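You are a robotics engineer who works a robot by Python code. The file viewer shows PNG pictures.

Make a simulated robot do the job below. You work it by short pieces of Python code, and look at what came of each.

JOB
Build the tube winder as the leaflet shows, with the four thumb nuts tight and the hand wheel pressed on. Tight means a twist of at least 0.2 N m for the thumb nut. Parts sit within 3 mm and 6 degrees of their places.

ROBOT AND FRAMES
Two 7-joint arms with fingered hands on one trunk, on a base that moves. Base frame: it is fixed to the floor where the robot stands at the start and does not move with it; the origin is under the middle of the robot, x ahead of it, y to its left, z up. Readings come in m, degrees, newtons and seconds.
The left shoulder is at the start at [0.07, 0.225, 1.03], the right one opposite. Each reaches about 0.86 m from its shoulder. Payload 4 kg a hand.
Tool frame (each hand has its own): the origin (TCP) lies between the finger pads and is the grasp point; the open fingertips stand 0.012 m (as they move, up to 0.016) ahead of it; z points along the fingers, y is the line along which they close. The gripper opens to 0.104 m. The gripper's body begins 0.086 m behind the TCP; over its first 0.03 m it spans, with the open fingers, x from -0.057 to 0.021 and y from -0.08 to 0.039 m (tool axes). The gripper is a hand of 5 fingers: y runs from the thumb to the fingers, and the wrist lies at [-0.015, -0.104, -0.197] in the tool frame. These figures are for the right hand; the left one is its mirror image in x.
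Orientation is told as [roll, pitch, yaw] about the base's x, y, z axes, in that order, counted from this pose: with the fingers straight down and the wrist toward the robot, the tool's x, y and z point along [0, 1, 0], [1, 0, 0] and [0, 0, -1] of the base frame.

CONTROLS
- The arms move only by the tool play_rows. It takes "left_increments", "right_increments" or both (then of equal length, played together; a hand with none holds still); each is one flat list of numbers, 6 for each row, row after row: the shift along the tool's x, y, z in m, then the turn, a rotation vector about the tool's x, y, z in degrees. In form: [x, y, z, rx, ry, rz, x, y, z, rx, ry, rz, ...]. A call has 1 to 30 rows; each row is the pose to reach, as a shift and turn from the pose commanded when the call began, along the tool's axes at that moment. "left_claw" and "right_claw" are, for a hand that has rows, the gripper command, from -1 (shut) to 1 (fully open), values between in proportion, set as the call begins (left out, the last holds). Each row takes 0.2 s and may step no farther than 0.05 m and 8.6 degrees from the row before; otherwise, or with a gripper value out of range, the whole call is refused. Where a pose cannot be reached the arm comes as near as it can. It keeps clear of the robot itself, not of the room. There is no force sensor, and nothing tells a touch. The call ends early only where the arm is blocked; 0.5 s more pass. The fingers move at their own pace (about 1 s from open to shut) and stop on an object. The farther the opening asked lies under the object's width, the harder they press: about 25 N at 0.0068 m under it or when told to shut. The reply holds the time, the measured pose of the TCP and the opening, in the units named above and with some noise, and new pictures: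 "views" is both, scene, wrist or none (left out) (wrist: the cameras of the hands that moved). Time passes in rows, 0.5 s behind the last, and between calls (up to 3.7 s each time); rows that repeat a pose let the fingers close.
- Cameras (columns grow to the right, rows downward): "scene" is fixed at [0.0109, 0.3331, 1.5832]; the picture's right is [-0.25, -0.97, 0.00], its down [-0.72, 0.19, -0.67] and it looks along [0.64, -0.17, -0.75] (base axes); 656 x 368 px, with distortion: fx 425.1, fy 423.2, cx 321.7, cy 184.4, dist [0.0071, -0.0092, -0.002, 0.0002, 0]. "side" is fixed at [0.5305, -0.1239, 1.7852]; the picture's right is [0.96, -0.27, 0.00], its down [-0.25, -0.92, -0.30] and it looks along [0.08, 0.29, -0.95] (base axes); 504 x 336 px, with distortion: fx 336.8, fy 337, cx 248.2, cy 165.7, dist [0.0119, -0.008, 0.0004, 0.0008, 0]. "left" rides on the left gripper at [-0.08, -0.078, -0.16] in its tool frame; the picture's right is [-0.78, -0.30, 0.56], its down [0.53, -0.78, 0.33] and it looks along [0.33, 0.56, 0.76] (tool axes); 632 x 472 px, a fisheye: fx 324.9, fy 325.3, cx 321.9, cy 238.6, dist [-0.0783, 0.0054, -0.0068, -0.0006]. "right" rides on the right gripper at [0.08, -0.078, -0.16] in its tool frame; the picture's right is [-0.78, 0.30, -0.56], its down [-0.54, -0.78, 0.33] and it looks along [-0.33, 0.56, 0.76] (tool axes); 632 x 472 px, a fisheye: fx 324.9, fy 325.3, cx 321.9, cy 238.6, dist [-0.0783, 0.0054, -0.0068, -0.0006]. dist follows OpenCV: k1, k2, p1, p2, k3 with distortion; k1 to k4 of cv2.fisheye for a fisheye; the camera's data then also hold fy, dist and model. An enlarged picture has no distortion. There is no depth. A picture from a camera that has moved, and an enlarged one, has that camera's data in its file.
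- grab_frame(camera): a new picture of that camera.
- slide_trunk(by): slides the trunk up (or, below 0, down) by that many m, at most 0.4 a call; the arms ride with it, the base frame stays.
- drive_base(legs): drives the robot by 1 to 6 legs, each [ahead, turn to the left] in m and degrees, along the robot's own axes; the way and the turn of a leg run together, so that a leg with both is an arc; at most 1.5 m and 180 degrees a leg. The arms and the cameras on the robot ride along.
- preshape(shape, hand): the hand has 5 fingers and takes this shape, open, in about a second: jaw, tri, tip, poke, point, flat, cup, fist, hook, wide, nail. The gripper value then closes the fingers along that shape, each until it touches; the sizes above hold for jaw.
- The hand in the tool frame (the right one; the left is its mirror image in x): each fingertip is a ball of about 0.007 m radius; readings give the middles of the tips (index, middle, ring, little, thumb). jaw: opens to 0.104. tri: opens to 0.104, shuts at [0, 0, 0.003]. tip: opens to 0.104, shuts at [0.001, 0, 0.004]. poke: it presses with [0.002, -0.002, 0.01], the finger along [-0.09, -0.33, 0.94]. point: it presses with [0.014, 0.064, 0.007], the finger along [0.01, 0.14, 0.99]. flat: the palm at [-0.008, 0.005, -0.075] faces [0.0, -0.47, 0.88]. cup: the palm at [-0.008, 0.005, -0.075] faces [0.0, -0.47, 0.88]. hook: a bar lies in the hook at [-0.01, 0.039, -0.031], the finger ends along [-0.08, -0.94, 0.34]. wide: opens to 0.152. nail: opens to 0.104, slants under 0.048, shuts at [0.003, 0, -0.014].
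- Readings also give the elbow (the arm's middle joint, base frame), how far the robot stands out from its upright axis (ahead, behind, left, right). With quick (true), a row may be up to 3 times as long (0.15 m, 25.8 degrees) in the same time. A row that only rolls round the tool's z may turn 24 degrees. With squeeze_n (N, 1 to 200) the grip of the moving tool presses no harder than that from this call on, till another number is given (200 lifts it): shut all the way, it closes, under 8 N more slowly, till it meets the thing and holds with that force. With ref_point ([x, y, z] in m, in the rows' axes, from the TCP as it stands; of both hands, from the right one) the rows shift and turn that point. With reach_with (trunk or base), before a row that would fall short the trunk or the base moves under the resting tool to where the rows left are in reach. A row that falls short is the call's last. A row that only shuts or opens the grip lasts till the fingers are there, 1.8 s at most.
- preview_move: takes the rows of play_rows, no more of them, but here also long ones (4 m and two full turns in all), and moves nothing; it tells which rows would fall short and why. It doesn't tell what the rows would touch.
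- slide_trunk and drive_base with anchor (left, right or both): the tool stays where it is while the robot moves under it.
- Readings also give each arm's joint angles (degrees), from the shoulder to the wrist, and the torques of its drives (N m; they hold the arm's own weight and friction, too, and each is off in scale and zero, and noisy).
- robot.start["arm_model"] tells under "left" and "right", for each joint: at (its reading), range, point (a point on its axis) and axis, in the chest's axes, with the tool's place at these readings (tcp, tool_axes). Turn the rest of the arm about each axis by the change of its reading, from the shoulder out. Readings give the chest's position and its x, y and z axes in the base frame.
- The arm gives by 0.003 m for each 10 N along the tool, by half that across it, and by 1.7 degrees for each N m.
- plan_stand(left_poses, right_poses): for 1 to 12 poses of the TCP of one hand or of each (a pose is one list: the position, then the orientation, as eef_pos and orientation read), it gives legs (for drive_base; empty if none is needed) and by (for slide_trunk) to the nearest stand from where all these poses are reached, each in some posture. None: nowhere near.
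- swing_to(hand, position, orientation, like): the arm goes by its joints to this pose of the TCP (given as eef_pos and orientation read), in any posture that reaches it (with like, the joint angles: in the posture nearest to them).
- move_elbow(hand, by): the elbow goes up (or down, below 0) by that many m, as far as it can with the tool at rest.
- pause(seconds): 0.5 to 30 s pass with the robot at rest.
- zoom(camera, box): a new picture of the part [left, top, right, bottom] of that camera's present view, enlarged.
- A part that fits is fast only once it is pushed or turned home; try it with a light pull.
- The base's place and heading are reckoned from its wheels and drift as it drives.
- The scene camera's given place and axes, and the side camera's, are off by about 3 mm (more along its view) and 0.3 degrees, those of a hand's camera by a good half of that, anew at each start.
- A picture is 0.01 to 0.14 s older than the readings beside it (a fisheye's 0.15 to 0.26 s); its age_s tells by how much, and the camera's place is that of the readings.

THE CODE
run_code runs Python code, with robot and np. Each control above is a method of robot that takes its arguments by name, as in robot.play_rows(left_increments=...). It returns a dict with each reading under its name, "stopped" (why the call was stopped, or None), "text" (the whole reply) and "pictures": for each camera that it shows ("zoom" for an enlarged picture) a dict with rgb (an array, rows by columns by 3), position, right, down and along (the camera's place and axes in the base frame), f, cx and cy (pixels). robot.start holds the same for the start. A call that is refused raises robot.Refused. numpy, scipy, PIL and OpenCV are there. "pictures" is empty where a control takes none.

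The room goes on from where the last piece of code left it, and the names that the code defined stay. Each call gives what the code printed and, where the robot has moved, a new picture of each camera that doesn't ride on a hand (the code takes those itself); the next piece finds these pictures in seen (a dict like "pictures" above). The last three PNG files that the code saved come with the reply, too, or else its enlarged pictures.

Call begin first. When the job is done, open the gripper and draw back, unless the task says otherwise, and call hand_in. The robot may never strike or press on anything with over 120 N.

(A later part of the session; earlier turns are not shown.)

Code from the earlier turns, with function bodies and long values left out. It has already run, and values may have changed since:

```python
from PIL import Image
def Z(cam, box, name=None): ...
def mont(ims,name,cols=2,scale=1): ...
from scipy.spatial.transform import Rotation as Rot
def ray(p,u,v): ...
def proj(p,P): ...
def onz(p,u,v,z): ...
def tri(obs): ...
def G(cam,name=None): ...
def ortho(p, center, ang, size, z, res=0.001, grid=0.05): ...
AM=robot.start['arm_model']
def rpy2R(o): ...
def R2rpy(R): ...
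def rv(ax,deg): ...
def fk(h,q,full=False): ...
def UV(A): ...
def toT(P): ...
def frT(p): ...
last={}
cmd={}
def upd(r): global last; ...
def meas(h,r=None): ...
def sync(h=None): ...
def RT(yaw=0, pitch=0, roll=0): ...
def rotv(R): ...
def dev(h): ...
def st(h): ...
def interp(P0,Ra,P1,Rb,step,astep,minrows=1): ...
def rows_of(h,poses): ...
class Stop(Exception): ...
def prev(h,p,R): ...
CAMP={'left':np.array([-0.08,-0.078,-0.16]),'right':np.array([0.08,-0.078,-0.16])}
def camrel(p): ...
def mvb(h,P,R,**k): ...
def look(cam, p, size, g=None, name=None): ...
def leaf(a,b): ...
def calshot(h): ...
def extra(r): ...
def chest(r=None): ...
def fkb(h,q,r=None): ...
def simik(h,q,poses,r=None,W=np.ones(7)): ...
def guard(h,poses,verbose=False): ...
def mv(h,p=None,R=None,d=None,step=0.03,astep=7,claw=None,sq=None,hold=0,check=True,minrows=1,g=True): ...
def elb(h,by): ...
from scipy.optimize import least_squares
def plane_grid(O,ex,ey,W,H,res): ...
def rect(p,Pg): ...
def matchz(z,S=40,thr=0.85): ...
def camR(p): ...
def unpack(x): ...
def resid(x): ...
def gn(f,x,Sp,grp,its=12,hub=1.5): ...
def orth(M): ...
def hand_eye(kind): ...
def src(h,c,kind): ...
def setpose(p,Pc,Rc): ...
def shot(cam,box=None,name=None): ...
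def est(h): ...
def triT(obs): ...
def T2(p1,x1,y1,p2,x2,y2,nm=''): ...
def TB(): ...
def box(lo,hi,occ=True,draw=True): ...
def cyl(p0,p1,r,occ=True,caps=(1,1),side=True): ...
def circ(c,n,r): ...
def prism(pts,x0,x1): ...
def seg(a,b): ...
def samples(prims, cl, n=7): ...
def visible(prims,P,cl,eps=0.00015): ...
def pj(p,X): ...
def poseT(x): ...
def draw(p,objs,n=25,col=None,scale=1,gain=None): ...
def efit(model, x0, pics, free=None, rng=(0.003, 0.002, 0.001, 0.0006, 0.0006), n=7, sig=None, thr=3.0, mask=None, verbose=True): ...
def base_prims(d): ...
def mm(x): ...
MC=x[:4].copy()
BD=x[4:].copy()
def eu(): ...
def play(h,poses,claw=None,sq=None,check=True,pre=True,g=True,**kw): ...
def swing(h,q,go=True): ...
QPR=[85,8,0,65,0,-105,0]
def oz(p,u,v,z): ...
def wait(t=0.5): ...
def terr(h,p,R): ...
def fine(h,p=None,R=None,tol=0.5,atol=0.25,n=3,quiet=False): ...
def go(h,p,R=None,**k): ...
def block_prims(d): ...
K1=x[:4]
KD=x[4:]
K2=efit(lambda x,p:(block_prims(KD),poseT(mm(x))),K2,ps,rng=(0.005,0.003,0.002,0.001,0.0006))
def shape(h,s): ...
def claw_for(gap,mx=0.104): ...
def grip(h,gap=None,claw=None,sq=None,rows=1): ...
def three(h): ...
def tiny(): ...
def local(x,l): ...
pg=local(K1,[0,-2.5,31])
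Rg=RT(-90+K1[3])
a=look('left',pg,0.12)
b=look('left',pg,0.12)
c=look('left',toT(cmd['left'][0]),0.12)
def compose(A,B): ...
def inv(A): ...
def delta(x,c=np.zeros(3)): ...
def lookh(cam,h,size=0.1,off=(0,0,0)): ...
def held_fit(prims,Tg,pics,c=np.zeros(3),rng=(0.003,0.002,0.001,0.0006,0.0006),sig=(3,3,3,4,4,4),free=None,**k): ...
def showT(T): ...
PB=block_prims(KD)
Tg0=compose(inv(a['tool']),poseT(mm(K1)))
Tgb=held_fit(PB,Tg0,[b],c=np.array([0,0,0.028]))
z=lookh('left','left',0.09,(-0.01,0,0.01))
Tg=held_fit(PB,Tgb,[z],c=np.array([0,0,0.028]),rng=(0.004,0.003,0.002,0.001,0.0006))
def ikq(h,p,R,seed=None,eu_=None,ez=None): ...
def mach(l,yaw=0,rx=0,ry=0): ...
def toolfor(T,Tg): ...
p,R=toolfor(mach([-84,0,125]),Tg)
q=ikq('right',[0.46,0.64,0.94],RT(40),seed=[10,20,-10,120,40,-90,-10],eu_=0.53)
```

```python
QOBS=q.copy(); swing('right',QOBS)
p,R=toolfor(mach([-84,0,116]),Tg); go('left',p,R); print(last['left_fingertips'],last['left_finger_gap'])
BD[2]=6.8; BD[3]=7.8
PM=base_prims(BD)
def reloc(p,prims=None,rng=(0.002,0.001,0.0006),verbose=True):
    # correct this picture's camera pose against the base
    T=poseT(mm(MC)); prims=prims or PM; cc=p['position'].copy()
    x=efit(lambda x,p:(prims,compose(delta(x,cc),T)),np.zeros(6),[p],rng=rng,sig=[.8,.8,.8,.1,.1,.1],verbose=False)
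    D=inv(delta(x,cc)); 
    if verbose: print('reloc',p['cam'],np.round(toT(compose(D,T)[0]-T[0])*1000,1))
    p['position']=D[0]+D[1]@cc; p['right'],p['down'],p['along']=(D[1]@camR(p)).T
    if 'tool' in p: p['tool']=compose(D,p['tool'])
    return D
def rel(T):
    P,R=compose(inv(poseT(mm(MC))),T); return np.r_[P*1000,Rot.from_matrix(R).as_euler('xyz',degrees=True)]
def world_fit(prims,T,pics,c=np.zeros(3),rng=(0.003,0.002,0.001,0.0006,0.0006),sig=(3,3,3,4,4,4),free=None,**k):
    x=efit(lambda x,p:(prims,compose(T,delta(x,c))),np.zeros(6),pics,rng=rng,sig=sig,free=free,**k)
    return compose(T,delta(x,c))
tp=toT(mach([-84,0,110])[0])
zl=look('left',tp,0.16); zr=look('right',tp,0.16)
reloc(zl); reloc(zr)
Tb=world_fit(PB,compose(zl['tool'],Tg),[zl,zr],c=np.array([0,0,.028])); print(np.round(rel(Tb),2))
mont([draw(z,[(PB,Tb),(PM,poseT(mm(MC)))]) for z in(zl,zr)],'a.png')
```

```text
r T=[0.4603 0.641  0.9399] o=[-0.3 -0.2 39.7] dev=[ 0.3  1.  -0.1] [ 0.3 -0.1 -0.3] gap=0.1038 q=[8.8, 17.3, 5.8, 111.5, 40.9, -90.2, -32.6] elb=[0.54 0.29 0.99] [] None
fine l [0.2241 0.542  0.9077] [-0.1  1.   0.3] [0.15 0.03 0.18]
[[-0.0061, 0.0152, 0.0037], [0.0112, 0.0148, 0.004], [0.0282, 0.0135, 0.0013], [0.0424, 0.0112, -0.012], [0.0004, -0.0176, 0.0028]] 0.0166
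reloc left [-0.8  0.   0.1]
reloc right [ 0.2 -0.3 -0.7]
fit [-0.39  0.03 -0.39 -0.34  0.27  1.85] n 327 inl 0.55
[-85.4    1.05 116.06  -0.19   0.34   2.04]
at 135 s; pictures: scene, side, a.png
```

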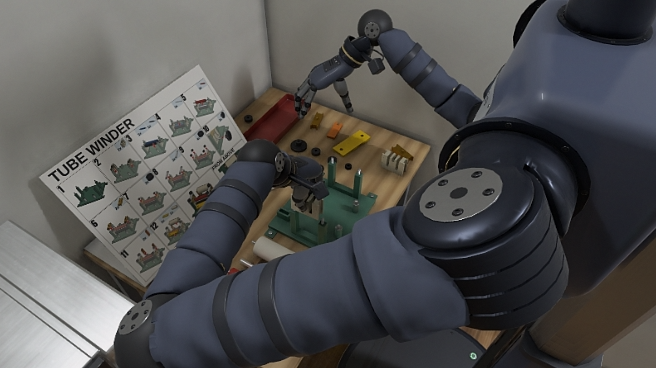

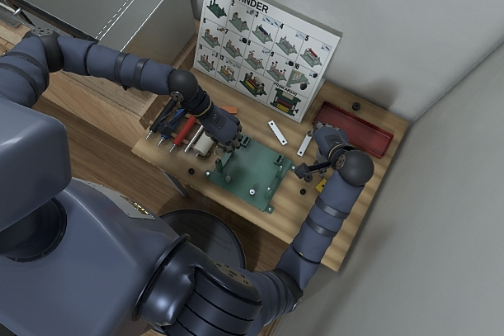

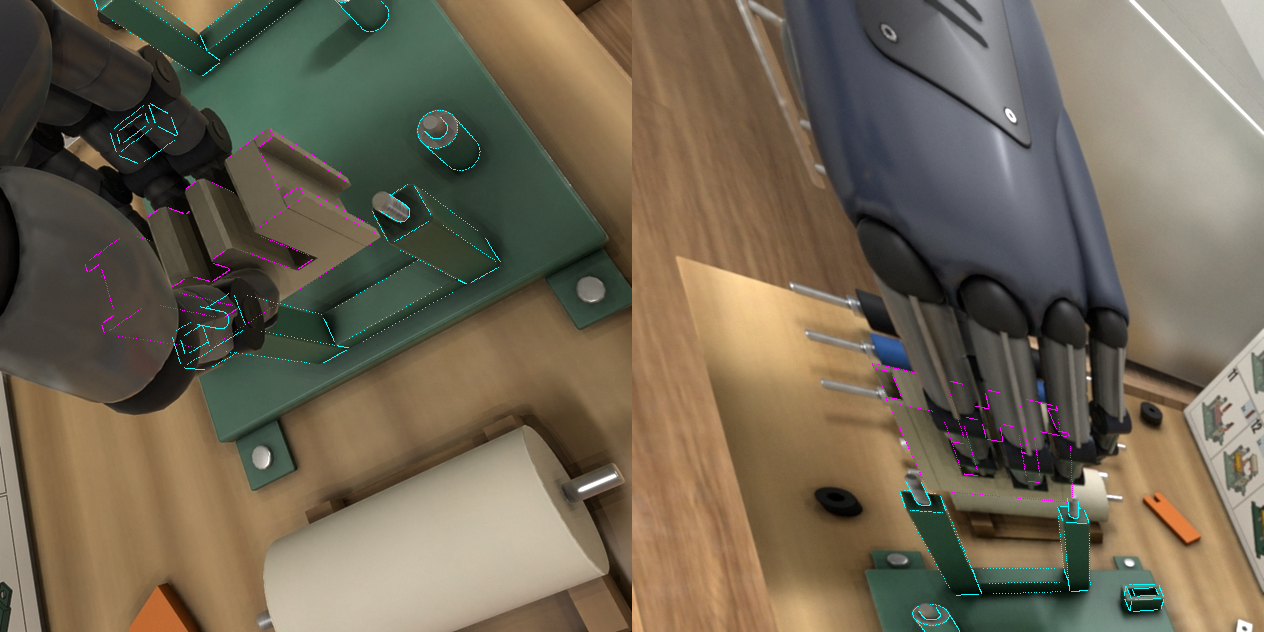

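```python
HELD={}
def measure(h,prims,c,tp,size=0.1,cams=('left','right'),rng=(0.002,0.001,0.0006,0.0006),rl=True,rsize=0.2,rp=None,sig=(2,2,2,2,2,3),free=None,quiet=False):
    wait(); zs=[]; tool=None
    for cam in cams:
        g=shot(cam); z=look(cam,tp,size,g)
        if z is None: continue
        if rl:
            w=look(cam,(np.array(tp)*[1,1,0]+[0,0,0.81]) if rp is None else rp,rsize,g)
            if w is not None:
                reloc(w,verbose=False); z['position']=w['position']; z['right'],z['down'],z['along']=camR(w).T
                if 'tool' in w: z['tool']=w['tool']
        if cam==h: tool=z['tool']
        zs.append(z)
    if tool is None: tool=est(h)
    T=world_fit(prims,compose(tool,HELD[h]),zs,c=np.array(c)/1000,rng=rng,sig=sig,free=free,verbose=not quiet)
    HELD[h]=compose(inv(tool),T)
    return T,zs
def nudge(h,T,Tt,gain=1.0,**k):
    # move so that held pose T goes to Tt
    D=compose(Tt,inv(T)); P,R=compose(D,cmd[h]); P=cmd[h][0]+(P-cmd[h][0])*gain
    return mv(h,p=toT(P),R=R,**k)
def show(zs,objs,name='a.png',scale=1): mont([draw(z,objs) for z in zs],name,scale=scale)
HELD['left']=compose(inv(zl['tool']),Tb)
Tt=mach([-84,0,99]); nudge('left',Tb,Tt,step=0.006)
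tp=toT(mach([-84,0,105])[0])
for i in range(4):
    Tb,zs=measure('left',PB,[0,0,28],tp); e=rel(Tb)-rel(Tt); print(np.round(e,2))
    if np.abs(e[:2]).max()<0.45 and np.abs(e[3:]).max()<0.6: break
    if i<3: nudge('left',Tb,Tt)
show(zs,[(PB,Tb),(PM,poseT(mm(MC)))])
```

```text
fit [-0.3   0.08  0.21  1.36  0.66  0.23] n 295 inl 0.62
[ 0.04  0.48 -0.72  1.16  0.28 -0.02]
fit [-0.42 -0.13 -0.02 -1.17 -1.38 -1.17] n 305 inl 0.61
[ 0.65  0.26 -0.03 -1.12 -1.25 -1.22]
fit [-0.13 -0.04  0.17 -0.04  0.19 -0.09] n 301 inl 0.63
[-0.1  -0.1  -0.45  0.16 -0.22  0.1 ]
at 139 s; pictures: scene, side, a.png
```

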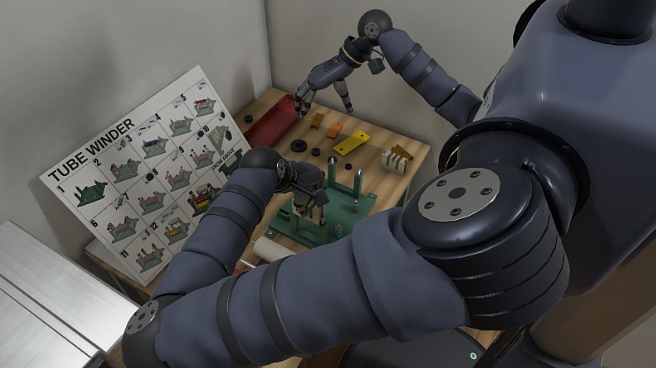

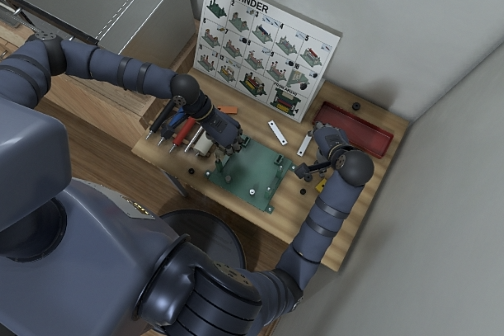

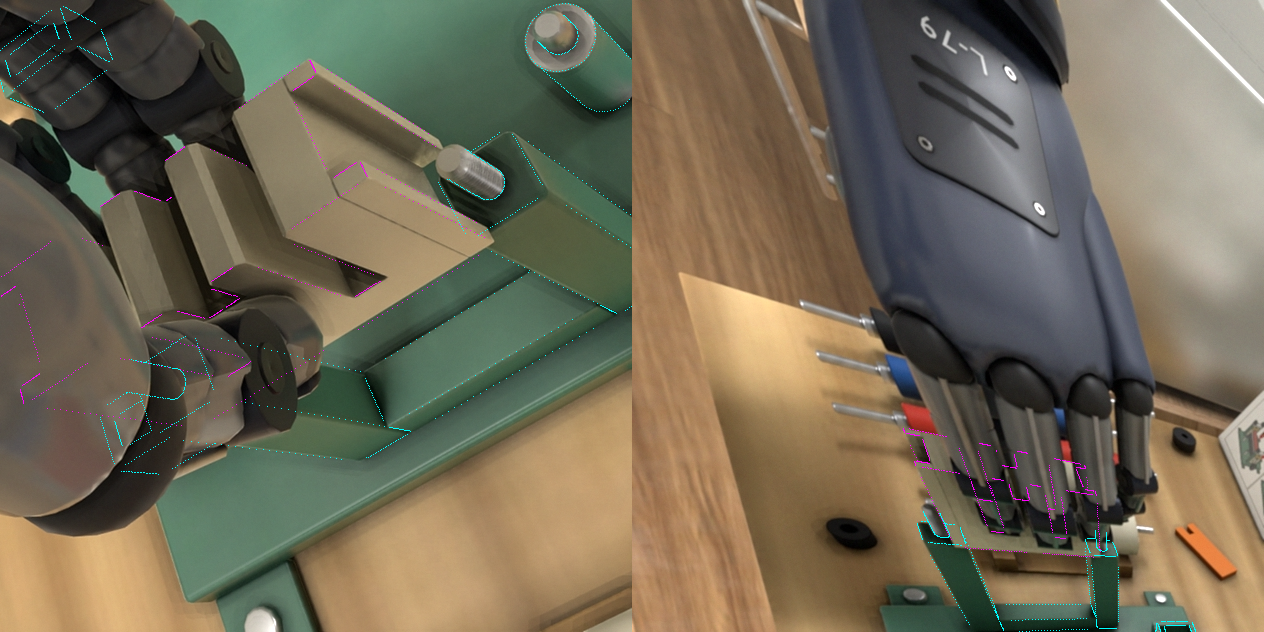

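```python
mv('left',d=[0,0,-0.009],step=0.0015); print(st('left'))
Tb,zs=measure('left',PB,[0,0,28],toT(mach([-84,-10,100])[0]),rng=(0.004,0.002,0.001,0.0006),cams=('left',)); print(np.round(rel(Tb),2))
show(zs,[(PB,Tb),(PM,poseT(mm(MC)))])
```

```text
l T=[0.2246 0.5418 0.8814] o=[ -0.4   0.2 -92.9] dev=[-0.5  1.7 -1. ] [-0.1 -0.2 -0.1] gap=0.017 q=[54.2, 31.4, -86.9, 104.2, 71.5, -48.3, -25.0] elb=[-0.17  0.47  1.13]
fit [ 0.17 -0.55  0.4   1.59  2.07  1.64] n 136 inl 0.87
[-85.1   -0.25  91.07   1.54   2.27   1.65]
at 141 s; pictures: scene, side, a.png
```

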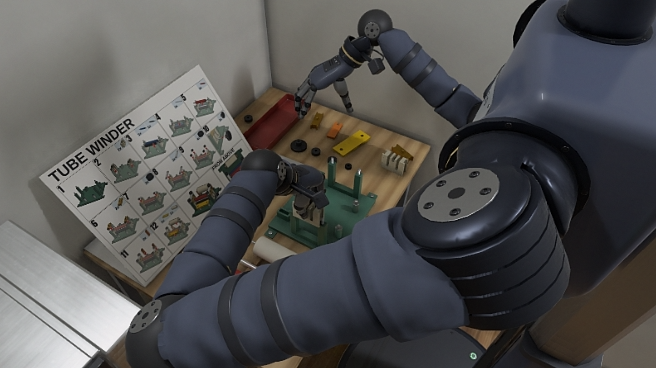

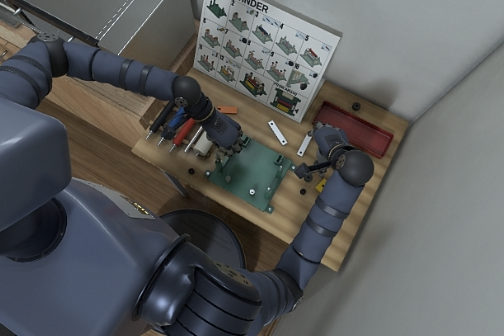

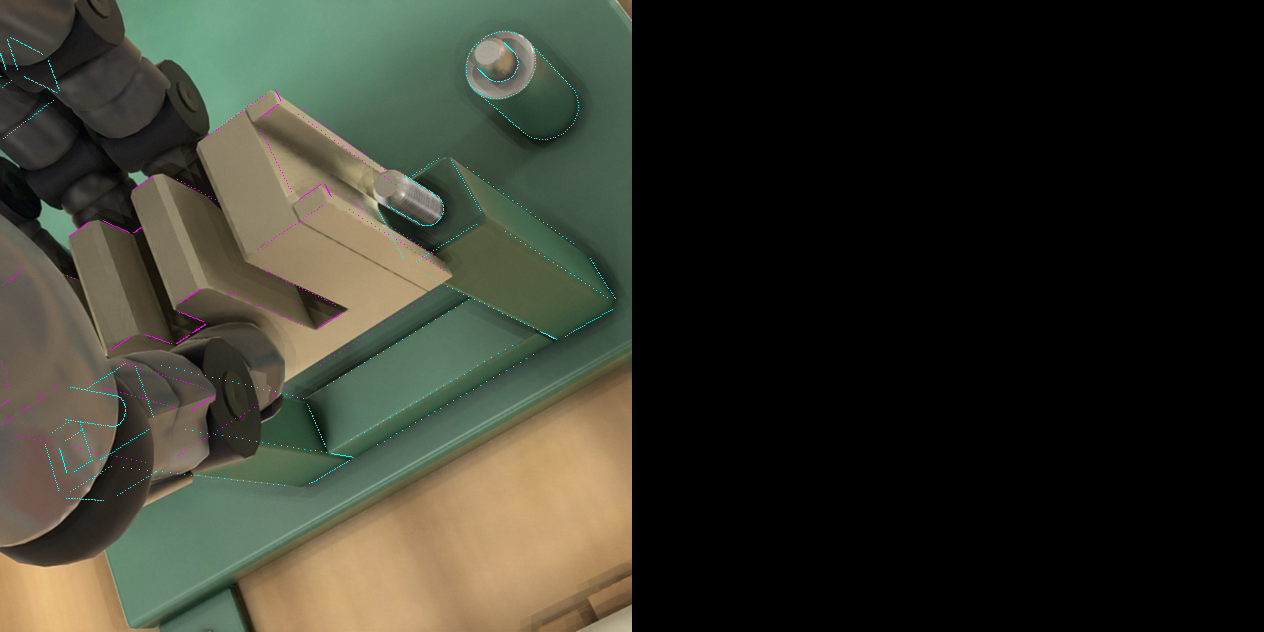

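```python
for dz in (0.012,0.02):
    mv('left',d=[0,0,-dz],step=0.003); print(st('left'))
    P,R=compose(cmd['left'],HELD['left'])
    Tb,zs=measure('left',PB,[0,0,28],toT(P)+[0,-0.01,0.02],rng=(0.004,0.002,0.001,0.0006),cams=('left',)); print(np.round(rel(Tb),2))
    if np.abs(rel(Tb)[3:]).max()>4: break
zr=look('right',toT(P)+[0,0,0.0],0.12)
show(zs+[zr],[(PB,Tb),(PM,poseT(mm(MC)))])
```

```text
l T=[0.225  0.5421 0.8686] o=[ -0.4   0.3 -92.9] dev=[-0.1  2.  -1.8] [-0.1 -0.1 -0.1] gap=0.0163 q=[53.1, 30.9, -87.3, 102.7, 71.0, -47.3, -26.0] elb=[-0.17  0.46  1.12]
fit [-0.66  0.28  0.32  0.65 -0.   -0.84] n 140 inl 0.86
[-85.41  -0.26  79.56   2.15   2.4    0.82]
l T=[0.2245 0.5414 0.8505] o=[ -0.4   0.2 -92.9] dev=[-0.6  1.4  0.1] [-0.1 -0.2 -0.1] gap=0.0167 q=[51.5, 30.3, -87.9, 100.0, 71.0, -45.5, -28.4] elb=[-0.16  0.46  1.12]
fit [ 0.4  -0.21 -0.16 -0.49 -1.29  0.31] n 152 inl 0.82
[-85.89  -0.04  60.12   1.64   1.09   1.09]
at 146 s; pictures: scene, side, a.png
```

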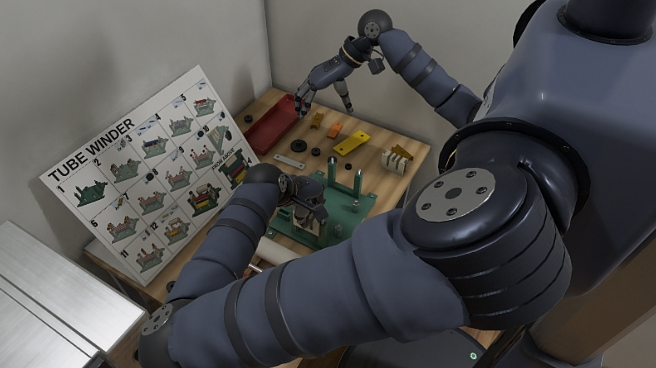

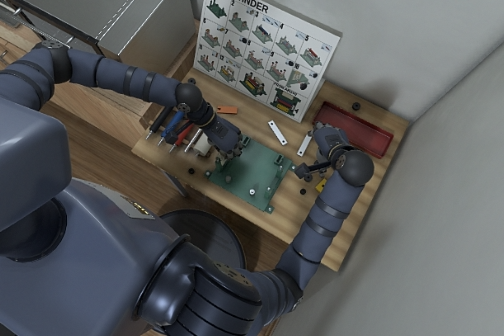

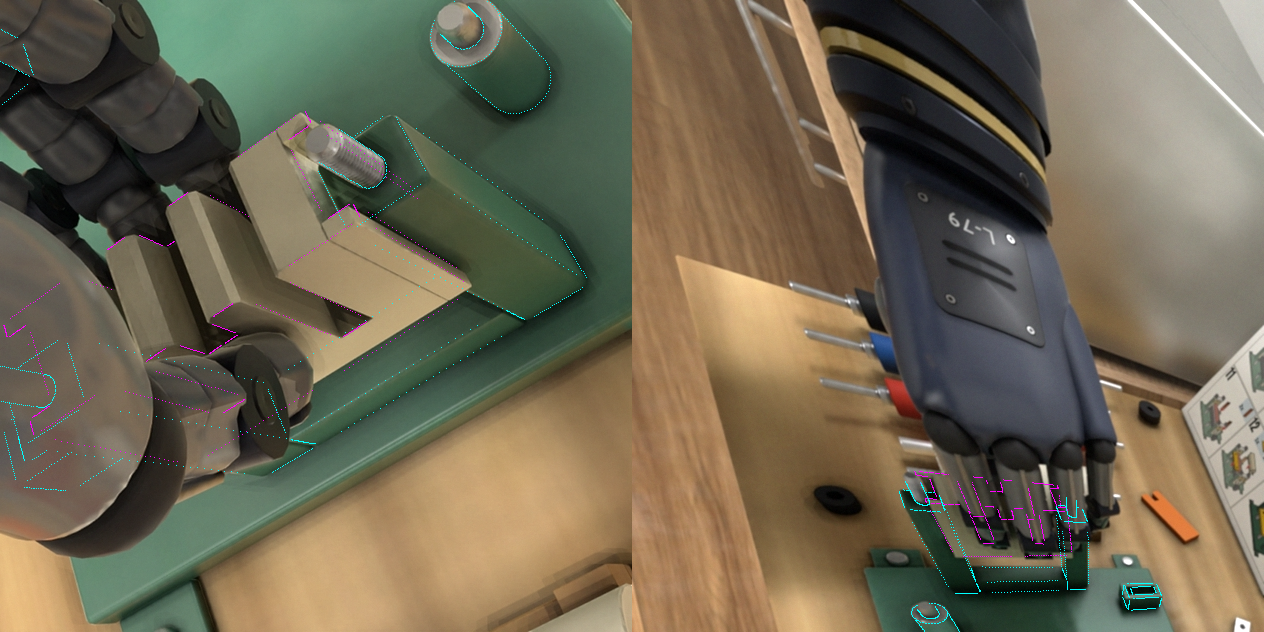

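```python
grip('left',0.0185,rows=2); wait(); print(st('left'),last['left_fingertips'])
P,R=compose(cmd['left'],HELD['left'])
Tb,zs=measure('left',PB,[0,0,28],toT(P)+[0,-0.01,0.02],rng=(0.004,0.002,0.001,0.0006),cams=('left',)); print(np.round(rel(Tb),2))
show(zs,[(PB,Tb),(PM,poseT(mm(MC)))],scale=0.7)
```

```text
gap 0.0176 [[-0.0065, 0.017, 0.0037], [0.0116, 0.0158, 0.0041], [0.0273, 0.0164, 0.0012], [0.0423, 0.0132, -0.0126], [0.0008, -0.0182, 0.0023]]
l T=[0.2244 0.5416 0.8503] o=[ -0.3   0.2 -92.7] dev=[-0.7  1.5 -0.1] [-0.  -0.2  0.1] gap=0.0176 q=[51.4, 30.3, -87.9, 100.0, 70.9, -45.5, -28.3] elb=[-0.16  0.46  1.12] [[-0.0065, 0.017, 0.0037], [0.0116, 0.0158, 0.0041], [0.0278, 0.0164, -0.0002], [0.0416, 0.0186, -0.0125], [0.0008, -0.0182, 0.0023]]
fit [-2.6  -0.88  0.63 -0.79  0.22  1.16] n 56 inl 0.73
[-88.96  -1.4   61.01   0.94   1.27   2.3 ]
at 148 s; pictures: scene, side, a.png
```

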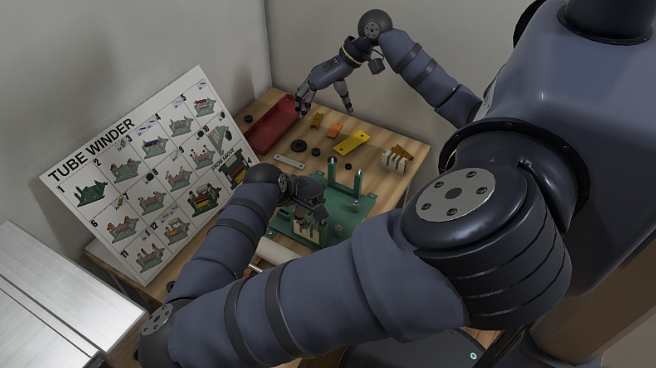

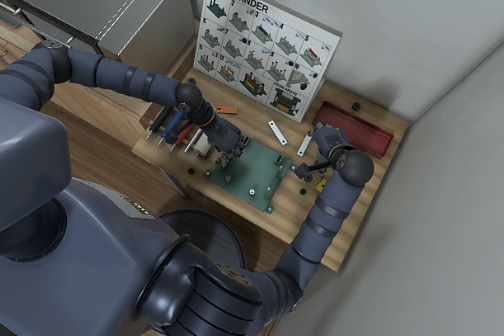

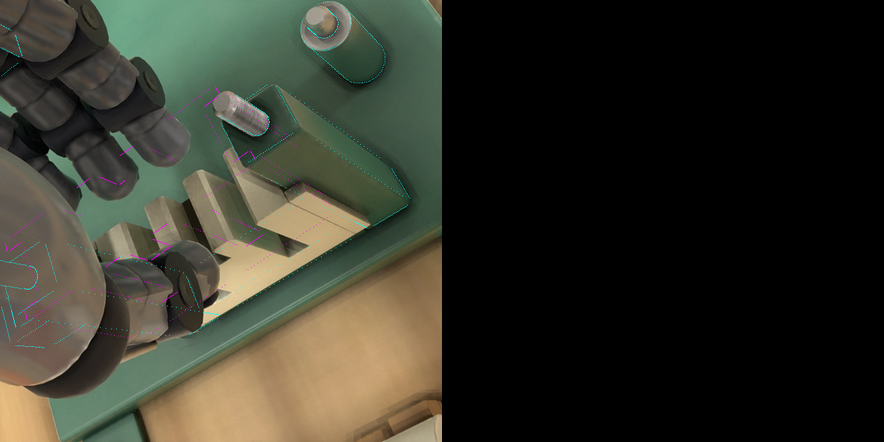

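```python
grip('left',0.042); mv('left',d=[0,0,0.06],step=0.015); wait()
def check(prims,Tt,c=(0,0,0),size=0.12,cams=('left','right'),rng=(0.003,0.002,0.001,0.0006),free=None,sig=(3,3,3,3,3,3),extra_=[]):
    zs=[]; tp=toT(Tt[0]+Tt[1]@(np.array(c)/1000))
    for cam in cams:
        g=shot(cam); z=look(cam,tp,size,g)
        if z is None: continue
        w=look(cam,tp*[1,1,0]+[0,0,0.81],0.2,g)
        if w is not None: reloc(w,verbose=False); z['position']=w['position']; z['right'],z['down'],z['along']=camR(w).T
        zs.append(z)
    T=world_fit(prims,Tt,zs,c=np.array(c)/1000,rng=rng,free=free,sig=sig); print('at',np.round(rel(T),2))
    show(zs,[(prims,T),(PM,poseT(mm(MC)))]+extra_); return T,zs
TBL,zs=check(PB,mach([-84,0,26]),c=(0,0,28))
```

```text
gap 0.0387 [[-0.0061, 0.0269, 0.0044], [0.0105, 0.0281, 0.0043], [0.028, 0.0289, 0.0007], [0.0412, 0.0312, -0.0119], [0.0005, -0.0286, 0.0025]]
fit [ 0.22 -0.13  0.14  0.05 -0.04  0.13] n 438 inl 0.69
at [-83.76  -0.1   26.14   0.05  -0.04   0.13]
at 150 s; pictures: scene, side, a.png
```

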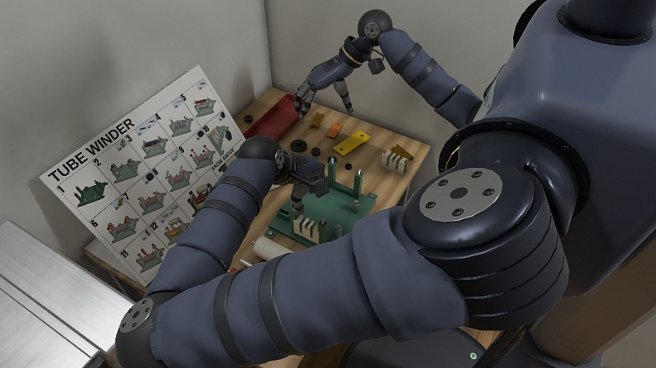

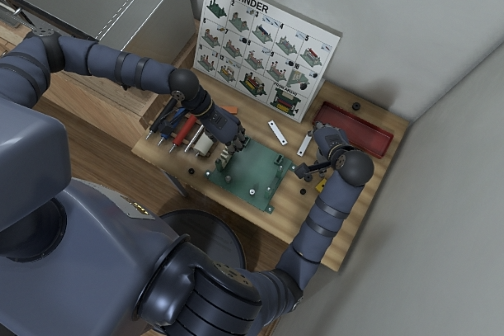

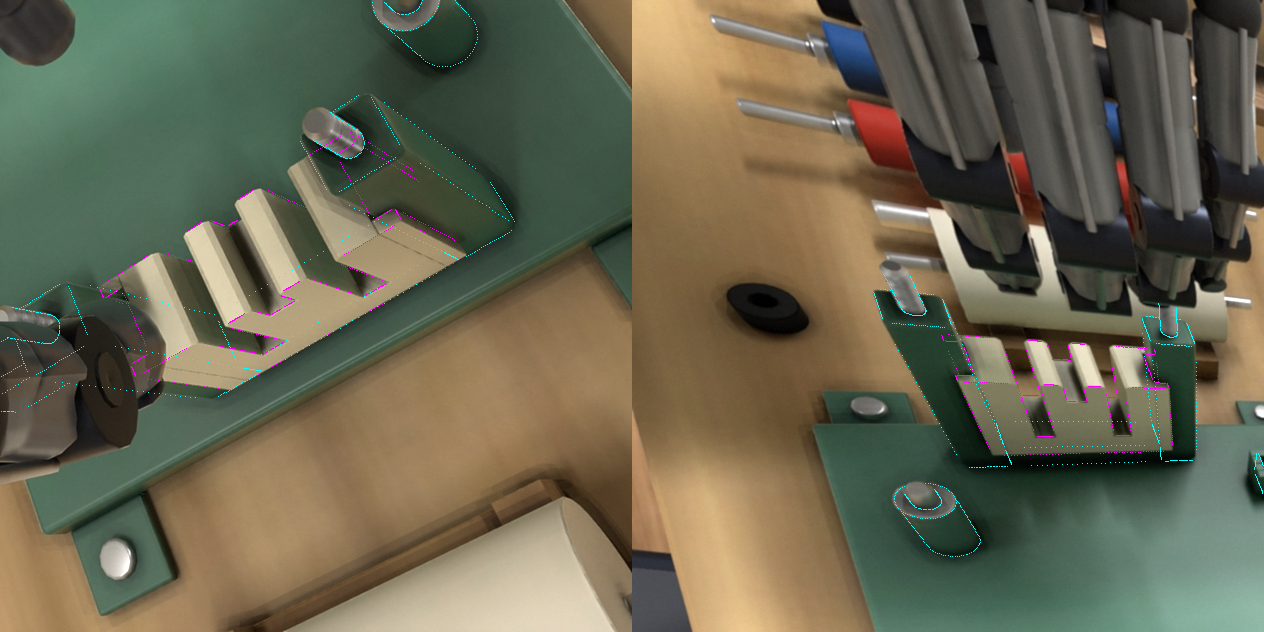

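```python
swing('right',QPR)
pg=local(K2,[0,-2.5,32]); Rg=RT(-90+K2[3]+1.5)
mv('left',p=[0.30,0.53,0.93]); mv('left',p=[0.50,0.49,0.92],R=Rg); go('left',pg+[0,0,0.05],Rg); print(st('left'))
z=look('left',pg,0.1); k=efit(lambda x,p:(PB,poseT(mm(x))),K2,[z],free=[0,1,3]); K2=k
pg=local(K2,[0,-2.5,32])
mv('left',p=pg,step=0.01); fine('left',n=2)
a=look('left',pg,0.12)
grip('left',0.0145,sq=25,rows=3); wait(); print(st('left'))
mv('left',d=[0,0,0.03],step=0.008); wait()
HELD['left']=compose(inv(a['tool']),poseT(mm(K2)))
Tb,zs=measure('left',PB,[0,0,28],toT(cmd['left'][0]),cams=('left',),rl=False,rng=(0.004,0.003,0.002,0.001,0.0006),sig=(3,3,3,3,3,5)); print(showT(Tb))
show([a]+zs,[(PB,Tb)],scale=0.7)
```

```text
r T=[0.5111 0.855  1.3723] o=[-0.7 -7.9 -8.3] dev=[-0.6  1.1  0.8] [-0.1  0.  -0.3] gap=0.1038 q=[85.4, 8.7, -1.1, 64.6, 1.2, -105.2, 0.7] elb=[0.49 0.55 1.29] [] None
PREVIEW left hand would fall short: row 2, 3 (row 2: the arm would meet the robot's body; short by 0.029 m and 0.0 degrees; no clear posture reaches the last pose from here; it does with the tool turned by [-4.0, -30.0, 0.0] degrees about the base axes; with reach_with the robot looks for a place from which the rows are in reach)
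left fingertips at the last pose, as now bent (base frame): [[0.729, -0.081, 0.838], [0.743, -0.072, 0.838], [0.757, -0.062, 0.842], [0.769, -0.055, 0.854], [0.7, -0.033, 0.839]]
Traceback (most recent call last):
  File "code29", line 15, in go
    mv(h,p=p,R=R,**k); return fine(h,p,R)
    ~~^^^^^^^^^^^^^^^
  File "code17", line 32, in mv
    return play(h,ps,claw,sq,check,g=g)
  File "code24", line 9, in play
    if h=='left': return _play(h,poses,claw,sq,check,pre,**kw)
                         ~~~~~^^^^^^^^^^^^^^^^^^^^^^^^^^^^^^^^
  File "code14", line 10, in play
    print('PREVIEW',t[:700]); raise Stop('preview')
                              ^^^^^^^^^^^^^^^^^^^^^
Stop: preview
at 156 s; pictures: scene, side
```

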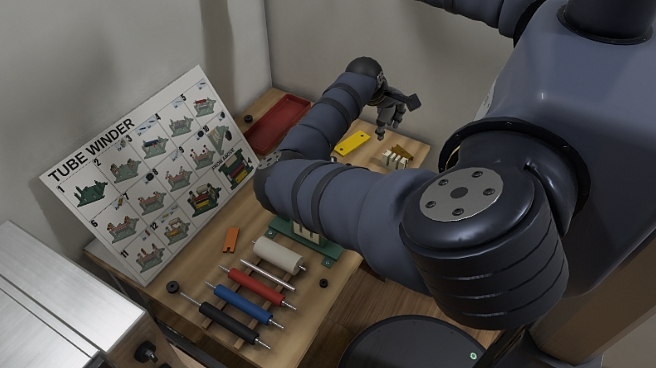

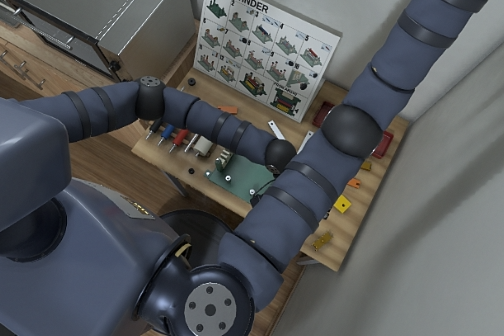

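```python
QPR2=[122,8,0,45,0,-105,0]
swing('right',QPR2,go=False)
swing('right',QPR2)
mv('left',p=[0.42,0.52,0.93])
def trunk(z,anchor=None):
    by=z-last['chest position'][2]; k=dict(anchor=anchor) if anchor else {}
    upd(robot.slide_trunk(by=float(by),**k)); print('trunk',last['chest position'][2],extra(last),last['stopped'])
    for h in('left','right'):
        if anchor not in(h,'both'): cmd[h]=meas(h)
trunk(1.15,'left'); print(st('left'))
print(prev('left',pg+[0,0,0.05],Rg)[:300]); print(prev('left',pg,Rg)[:300])
```

```text
tcp | wrist | elbow | cam
[[0.51 0.85 1.37 0.51 0.72 1.55 0.49 0.55 1.29 0.42 0.77 1.52]
 [0.51 0.85 1.41 0.51 0.71 1.59 0.49 0.55 1.32 0.42 0.76 1.55]
 [0.51 0.84 1.45 0.51 0.7  1.62 0.49 0.55 1.35 0.42 0.75 1.59]
 [0.51 0.84 1.48 0.51 0.69 1.65 0.49 0.54 1.37 0.42 0.73 1.62]
 [0.51 0.83 1.52 0.51 0.67 1.68 0.49 0.54 1.4  0.42 0.72 1.65]
 [0.51 0.81 1.55 0.51 0.65 1.71 0.48 0.53 1.42 0.42 0.7  1.68]
 [0.51 0.8  1.59 0.51 0.63 1.74 0.48 0.52 1.45 0.42 0.68 1.72]
 [0.51 0.78 1.62 0.52 0.6  1.76 0.48 0.51 1.47 0.42 0.66 1.74]
 [0.51 0.76 1.65 0.52 0.58 1.79 0.48 0.49 1.49 0.43 0.63 1.77]]
r T=[0.5125 0.7598 1.6531] o=[  4.6 -24.6  -9.1] dev=[-0.5  1.6 -0.6] [-0.1 -0.  -0.2] gap=0.1038 q=[122.2, 8.4, -1.3, 44.7, 1.1, -104.9, 0.6] elb=[0.48 0.49 1.49] [] None
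trunk 1.1481 [] None
l T=[0.42   0.5215 0.9301] o=[ -0.   -0.6 -96.8] dev=[-0.   1.5  0.1] [-0.1 -0.6  0. ] gap=0.0388 q=[72.3, -1.2, -76.2, 95.0, 76.2, -67.6, -5.0] elb=[0.01 0.54 1.05]
left hand would fall short: row 1 (row 1: the arm would meet the robot's body; short by 0.008 m and 0.0 degrees; no clear posture reaches the last pose from here; it does with the tool turned by [-2.0, -15.0, 0.0] degrees about the base axes; with reach_with the robot looks for a place from which th
left hand would fall short: row 1 (row 1: the arm would meet the robot's body; short by 0.017 m and 0.0 degrees; no clear posture reaches the last pose from here; it does with the tool turned by [-2.0, -15.0, 0.0] degrees about the base axes; with reach_with the robot looks for a place from which th
at 162 s; pictures: scene, side
```

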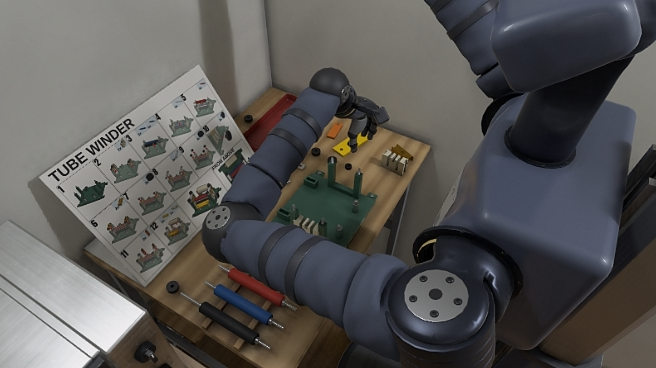

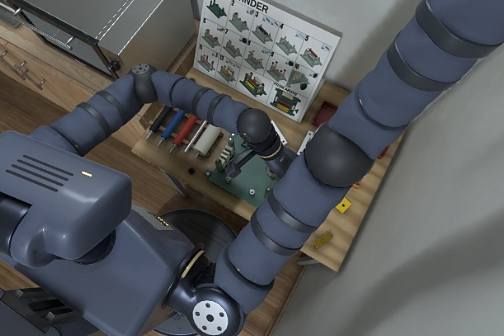

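```python
def hyp(turn,z=None):
    c,Rc=chest(); c=c.copy(); 
    if z: c[2]=z
    return {'chest position':c,'chest axes':(rv([0,0,1],turn)@Rc).T}
def where(h,q,r):
    P,R,pts,_=fkb(h,q,r); print(q,'tcp',np.round(toT(P),2),'wrist',np.round(toT(pts[5]),2),'elbow',np.round(toT(pts[3]),2),'cam',np.round(toT(P+R@CAMP[h]),2),'sh',np.round(toT(pts[1]),2))
for q in([150,0,0,30,80,-90,0],[150,0,0,30,-80,-90,0],[140,0,-70,60,0,-60,0],[140,0,70,60,0,-60,0]):
    where('right',q,hyp(-28))
where('left',last['left_joint angles'],hyp(-28))
```

```text
[150, 0, 0, 30, 80, -90, 0] tcp [0.34 0.38 1.72] wrist [0.52 0.26 1.75] elbow [0.51 0.24 1.44] cam [0.43 0.21 1.75] sh [0.44 0.11 1.15]
[150, 0, 0, 30, -80, -90, 0] tcp [0.74 0.2  1.72] wrist [0.52 0.26 1.75] elbow [0.51 0.24 1.44] cam [0.6  0.33 1.75] sh [0.44 0.11 1.15]
[140, 0, -70, 60, 0, -60, 0] tcp [0.43 0.58 1.75] wrist [0.33 0.45 1.59] elbow [0.52 0.3  1.41] cam [0.35 0.55 1.57] sh [0.44 0.11 1.15]
[140, 0, 70, 60, 0, -60, 0] tcp [0.82 0.35 1.76] wrist [0.79 0.21 1.59] elbow [0.56 0.28 1.41] cam [0.74 0.19 1.69] sh [0.44 0.11 1.15]
[72.3, -1.2, -76.2, 95.0, 76.2, -67.6, -5.0] tcp [0.57 0.38 0.93] wrist [0.49 0.45 1.13] elbow [0.22 0.59 1.05] cam [0.46 0.36 1.09] sh [0.05 0.32 1.15]
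at 162 s; pictures: none, as the robot has not moved
```

```python
QPR3=[135,0,-75,70,0,-60,0]; where('right',QPR3,hyp(-28))
trunk(1.22,'left')
swing('right',QPR3)
mv('left',p=[0.22,0.55,0.95],R=RT(-60))
upd(robot.drive_base(legs=[[0,-28]])); print(last['robot x, y, heading'],last['stopped'],extra(last)); sync(); print(st('left')); print(st('right'))
def register(h='left',extra_pics=[]):
    global MC
    wait(); g=shot(h); zs=[z for z in(look(h,toT(mach([a,0,60])[0]),0.16,g) for a in(-70,70)) if z is not None]+extra_pics
    old=MC.copy(); MC=efit(lambda x,p:(PM,poseT(mm(x))),MC,zs,free=[0,1,3],rng=(0.006,0.004,0.002,0.001,0.0006),sig=[5,5,1,1]); print('shift',MC-old)
    show(zs,[(PM,poseT(mm(MC)))],scale=0.6); return old
def shifted(x,old):
    T=compose(poseT(mm(MC)),compose(inv(poseT(mm(old))),poseT(mm(x)))); p,a=showT(T); return np.r_[toT(T[0])*1000,x[3]+MC[3]-old[3]]
mv('left',p=[0.33,0.55,0.95],R=RT(-80))
old=register(); K2=shifted(K2,old)
```

```text
[135, 0, -75, 70, 0, -60, 0] tcp [0.38 0.63 1.67] wrist [0.31 0.48 1.53] elbow [0.53 0.32 1.39] cam [0.33 0.58 1.49] sh [0.44 0.11 1.15]
trunk 1.2191 [] None
Traceback (most recent call last):
  File "code44", line 4, in <module>
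    swing('right',QPR3)
    ~~~~~^^^^^^^^^^^^^^
  File "code25", line 9, in swing
    upd(robot.swing_to(hand=h,position=[float(x) for x in P],orientation=[float(x) for x in R2rpy(R)],like=[float(x) for x in q]))
        ~~~~~~~~~~~~~~^^^^^^^^^^^^^^^^^^^^^^^^^^^^^^^^^^^^^^^^^^^^^^^^^^^^^^^^^^^^^^^^^^^^^^^^^^^^^^^^^^^^^^^^^^^^^^^^^^^^^^^^^^^
Refused: it found no way there; nothing moved
at 164 s; pictures: scene, side
```

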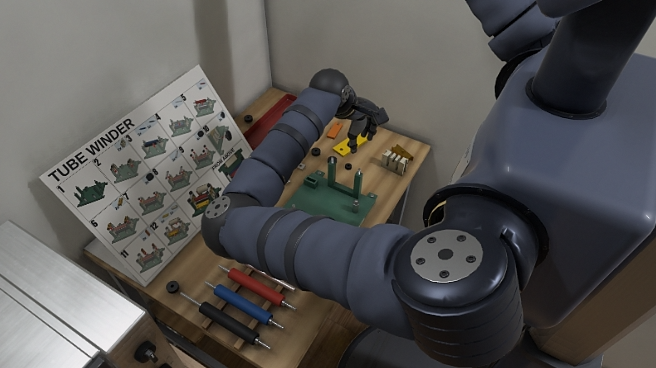

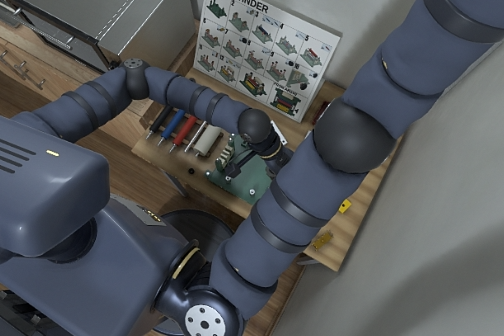

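```python
for q in([125,3,-50,60,0,-90,0],[120,0,-65,65,0,-80,0],[115,0,-75,70,0,-70,0]): where('right',q,hyp(-28))
for q in([123,5,-25,52,0,-98,0],[122,2,-50,60,0,-90,0],[120,0,-65,65,0,-80,0]):
    try: swing('right',q)
    except robot.Refused as e: print(q,e)
where('right',last['right_joint angles'],hyp(-28))
```

```text
[125, 3, -50, 60, 0, -90, 0] tcp [0.62 0.6  1.67] wrist [0.43 0.48 1.66] elbow [0.57 0.34 1.42] cam [0.43 0.57 1.61] sh [0.44 0.11 1.22]
[120, 0, -65, 65, 0, -80, 0] tcp [0.54 0.69 1.62] wrist [0.38 0.55 1.57] elbow [0.56 0.37 1.39] cam [0.39 0.63 1.51] sh [0.44 0.11 1.22]
[115, 0, -75, 70, 0, -70, 0] tcp [0.49 0.75 1.55] wrist [0.36 0.58 1.48] elbow [0.57 0.38 1.36] cam [0.38 0.67 1.42] sh [0.44 0.11 1.22]
r T=[0.454  0.7531 1.6284] o=[-23.5 -39.4  -2.9] dev=[-0.2  0.9 -0.3] [0.1 0.2 0. ] gap=0.1038 q=[123.6, 6.1, -27.6, 51.9, 2.7, -98.0, 1.4] elb=[0.46 0.49 1.42] [] None
[122, 2, -50, 60, 0, -90, 0] it found no way there; nothing moved
[120, 0, -65, 65, 0, -80, 0] it found no way there; nothing moved
[123.6, 6.1, -27.6, 51.9, 2.7, -98.0, 1.4] tcp [0.71 0.57 1.63] wrist [0.55 0.43 1.71] elbow [0.59 0.33 1.42] cam [0.52 0.52 1.67] sh [0.44 0.11 1.22]
at 165 s; pictures: scene, side
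```

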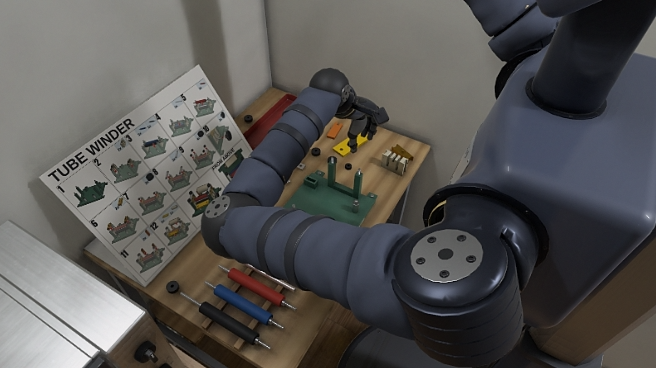

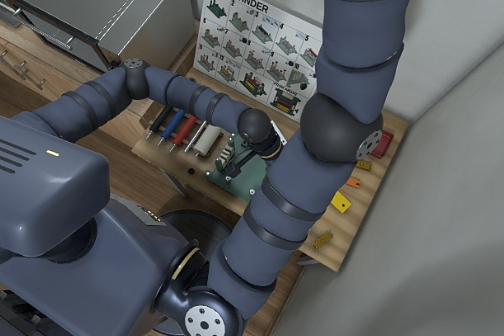

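```python
for q in([135,7,-30,50,35,-92,0],[146,7,-32,45,70,-88,0]):
    where('right',q,hyp(-28))
    try: swing('right',q)
    except robot.Refused as e: print(q,e)
where('right',last['right_joint angles'],hyp(-28)); where('right',last['right_joint angles'],hyp(-14))
```

```text
[135, 7, -30, 50, 35, -92, 0] tcp [0.58 0.56 1.7 ] wrist [0.51 0.35 1.76] elbow [0.57 0.29 1.46] cam [0.44 0.42 1.73] sh [0.44 0.11 1.22]
r T=[0.348  0.6811 1.7014] o=[-24.6 -44.2  27.3] dev=[-0.8  0.4 -0.9] [-0.1 -0.2 -0.4] gap=0.1038 q=[136.1, 9.0, -35.4, 50.4, 39.9, -90.8, 2.1] elb=[0.48 0.44 1.47] [] None
[146, 7, -32, 45, 70, -88, 0] tcp [0.43 0.49 1.74] wrist [0.48 0.28 1.8 ] elbow [0.55 0.25 1.5 ] cam [0.38 0.3  1.77] sh [0.44 0.11 1.22]
r T=[0.2441 0.5496 1.745 ] o=[-22.2 -45.5  57.9] dev=[-0.5 -0.4  0.4] [0.1 0.3 0.1] gap=0.1038 q=[146.1, 7.2, -32.5, 45.1, 70.5, -87.7, 0.4] elb=[0.46 0.39 1.5 ] [] None
[146.1, 7.2, -32.5, 45.1, 70.5, -87.7, 0.4] tcp [0.43 0.49 1.75] wrist [0.48 0.28 1.8 ] elbow [0.55 0.25 1.5 ] cam [0.38 0.3  1.77] sh [0.44 0.11 1.22]
[146.1, 7.2, -32.5, 45.1, 70.5, -87.7, 0.4] tcp [0.34 0.53 1.75] wrist [0.44 0.34 1.8 ] elbow [0.52 0.33 1.5 ] cam [0.34 0.34 1.77] sh [0.45 0.17 1.22]
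at 168 s; pictures: scene, side
```

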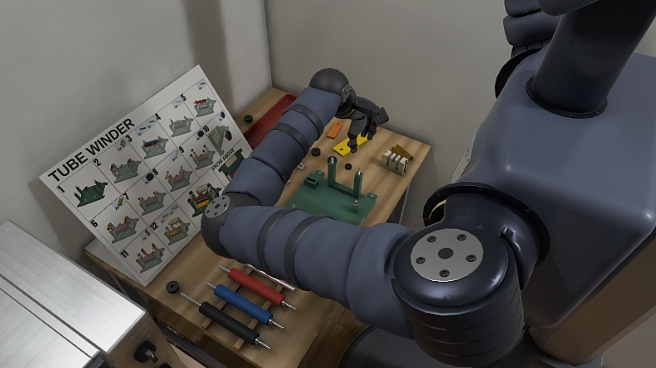

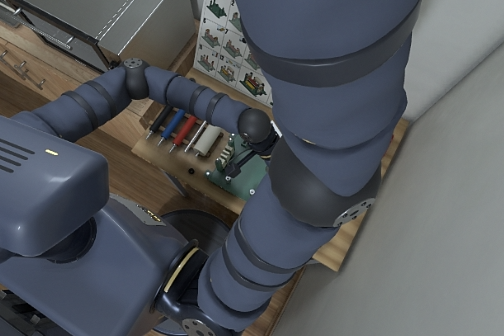

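```python
swing('right',[135,8,-32,50,38,-92,0]); swing('right',[122,8,-10,50,0,-100,0]); swing('right',QPR)
mv('left',p=[0.22,0.55,0.95],R=RT(-60))
trunk(1.30,'left')
QA=[15,12,0,130,0,-100,0]; QB=[-45,11,0,140,0,-85,0]
swing('right',QA,go=False); where('right',QB,hyp(0)); where('right',QB,hyp(-28)); where('right',[-15,12,0,140,0,-100,0],hyp(0))
```

```text
r T=[0.3491 0.6836 1.6973] o=[-24.2 -43.3  28.2] dev=[ 0.8 -0.2  0.3] [0.1 0.2 0.1] gap=0.1038 q=[135.8, 9.4, -35.7, 50.2, 41.6, -90.8, 1.6] elb=[0.48 0.44 1.47] [] None
r T=[0.5058 0.7555 1.609 ] o=[ -4.7 -34.6  -9.6] dev=[-0.3  1.2 -0.2] [ 0.   0.4 -0. ] gap=0.1038 q=[121.6, 8.0, -9.8, 50.9, 0.0, -100.4, 0.3] elb=[0.48 0.49 1.41] [] None
r T=[0.5096 0.8533 1.289 ] o=[-0.6 -8.3 -8.1] dev=[-1.  -0.5  0.1] [ 0.3  0.1 -0. ] gap=0.1038 q=[85.0, 8.3, -0.5, 65.4, 0.8, -105.1, 0.5] elb=[0.49 0.55 1.21] [] None
trunk 1.2972 [] None
tcp | wrist | elbow | cam
[[0.51 0.85 1.37 0.5  0.72 1.55 0.48 0.55 1.29 0.42 0.77 1.51]
 [0.51 0.85 1.32 0.5  0.72 1.5  0.49 0.55 1.24 0.41 0.77 1.46]
 [0.52 0.84 1.27 0.5  0.71 1.45 0.49 0.53 1.19 0.41 0.76 1.41]
 [0.52 0.82 1.22 0.5  0.69 1.4  0.49 0.51 1.15 0.41 0.74 1.36]
 [0.51 0.8  1.17 0.49 0.67 1.35 0.5  0.49 1.1  0.41 0.71 1.31]
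 [0.51 0.77 1.13 0.49 0.64 1.31 0.5  0.45 1.07 0.4  0.68 1.27]
 [0.51 0.74 1.1  0.48 0.61 1.28 0.5  0.42 1.03 0.4  0.65 1.23]
 [0.5  0.7  1.07 0.47 0.57 1.25 0.5  0.37 1.01 0.39 0.61 1.2 ]
 [0.5  0.65 1.05 0.47 0.52 1.23 0.51 0.33 0.99 0.38 0.56 1.18]]
[-45, 11, 0, 140, 0, -85, 0] tcp [0.47 0.32 0.84] wrist [0.46 0.32 1.06] elbow [0.5  0.01 1.05] cam [0.37 0.31 1.  ] sh [0.44 0.23 1.3 ]
[-45, 11, 0, 140, 0, -85, 0] tcp [0.52 0.18 0.84] wrist [0.5  0.18 1.06] elbow [ 0.4  -0.11  1.05] cam [0.42 0.22 1.  ] sh [0.44 0.11 1.3 ]
[-15, 12, 0, 140, 0, -100, 0] tcp [0.49 0.49 0.92] wrist [0.46 0.43 1.14] elbow [0.51 0.16 0.98] cam [0.37 0.44 1.08] sh [0.44 0.23 1.3 ]
at 177 s; pictures: scene, side
```

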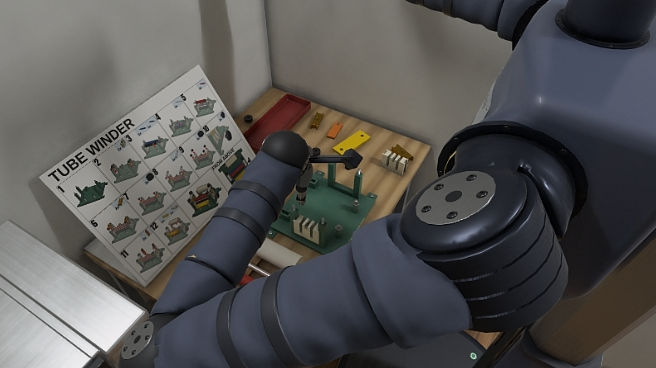

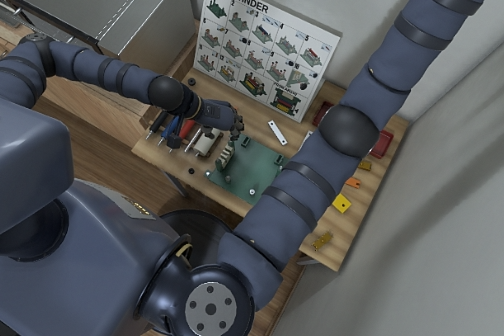

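```python
QA=[15,12,0,130,0,-100,0]; QM=[-15,14,0,140,0,-100,0]; QB=[-42,14,0,138,0,-88,0]
for q in(QA,QM,QB): swing('right',q)
where('right',last['right_joint angles'],hyp(-28)); where('right',last['right_joint angles'],hyp(-14))
upd(robot.drive_base(legs=[[0,-28]])); print(last['robot x, y, heading'],last['stopped'],extra(last)); sync(); print(st('left')); print(st('right'))
def register(h='left',extra_pics=[]):
    global MC
    wait(); g=shot(h); zs=[z for z in(look(h,toT(mach([a,0,60])[0]),0.16,g) for a in(-70,70)) if z is not None]+extra_pics
    old=MC.copy(); MC=efit(lambda x,p:(PM,poseT(mm(x))),MC,zs,free=[0,1,3],rng=(0.006,0.004,0.002,0.001,0.0006),sig=[5,5,1,1]); print('shift',MC-old)
    show(zs,[(PM,poseT(mm(MC)))],scale=0.6); return old
def shifted(x,old):
    T=compose(poseT(mm(MC)),compose(inv(poseT(mm(old))),poseT(mm(x)))); return np.r_[toT(T[0])*1000,x[3]+MC[3]-old[3]]
mv('left',p=[0.28,0.56,0.94],R=RT(-75))
old=register(); K2=shifted(K2,old)
```

```text
r T=[0.5406 0.7428 1.125 ] o=[-10.6 -13.4 -10.4] dev=[43.  88.7 75.4] [ 5.4  0.5 -8.5] gap=0.1039 q=[36.6, 35.2, -16.5, 114.6, 13.8, -96.7, 26.2] elb=[0.62 0.4  1.09] ['stopped (right hand): the arm was blocked; the commanded pose is now the measured one'] stopped (right hand): the arm was blocked; the commanded pose is now the measured one
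Traceback (most recent call last):
  File "code48", line 3, in <module>
    for q in(QA,QM,QB): swing('right',q)
                        ~~~~~^^^^^^^^^^^
  File "code25", line 8, in swing
    assert tr[:,6].max()<0.59 and tr[:,3].max()<0.61
           ^^^^^^^^^^^^^^^^^^^^^^^^^^^^^^^^^^^^^^^^^
AssertionError
at 179 s; pictures: scene, side
```

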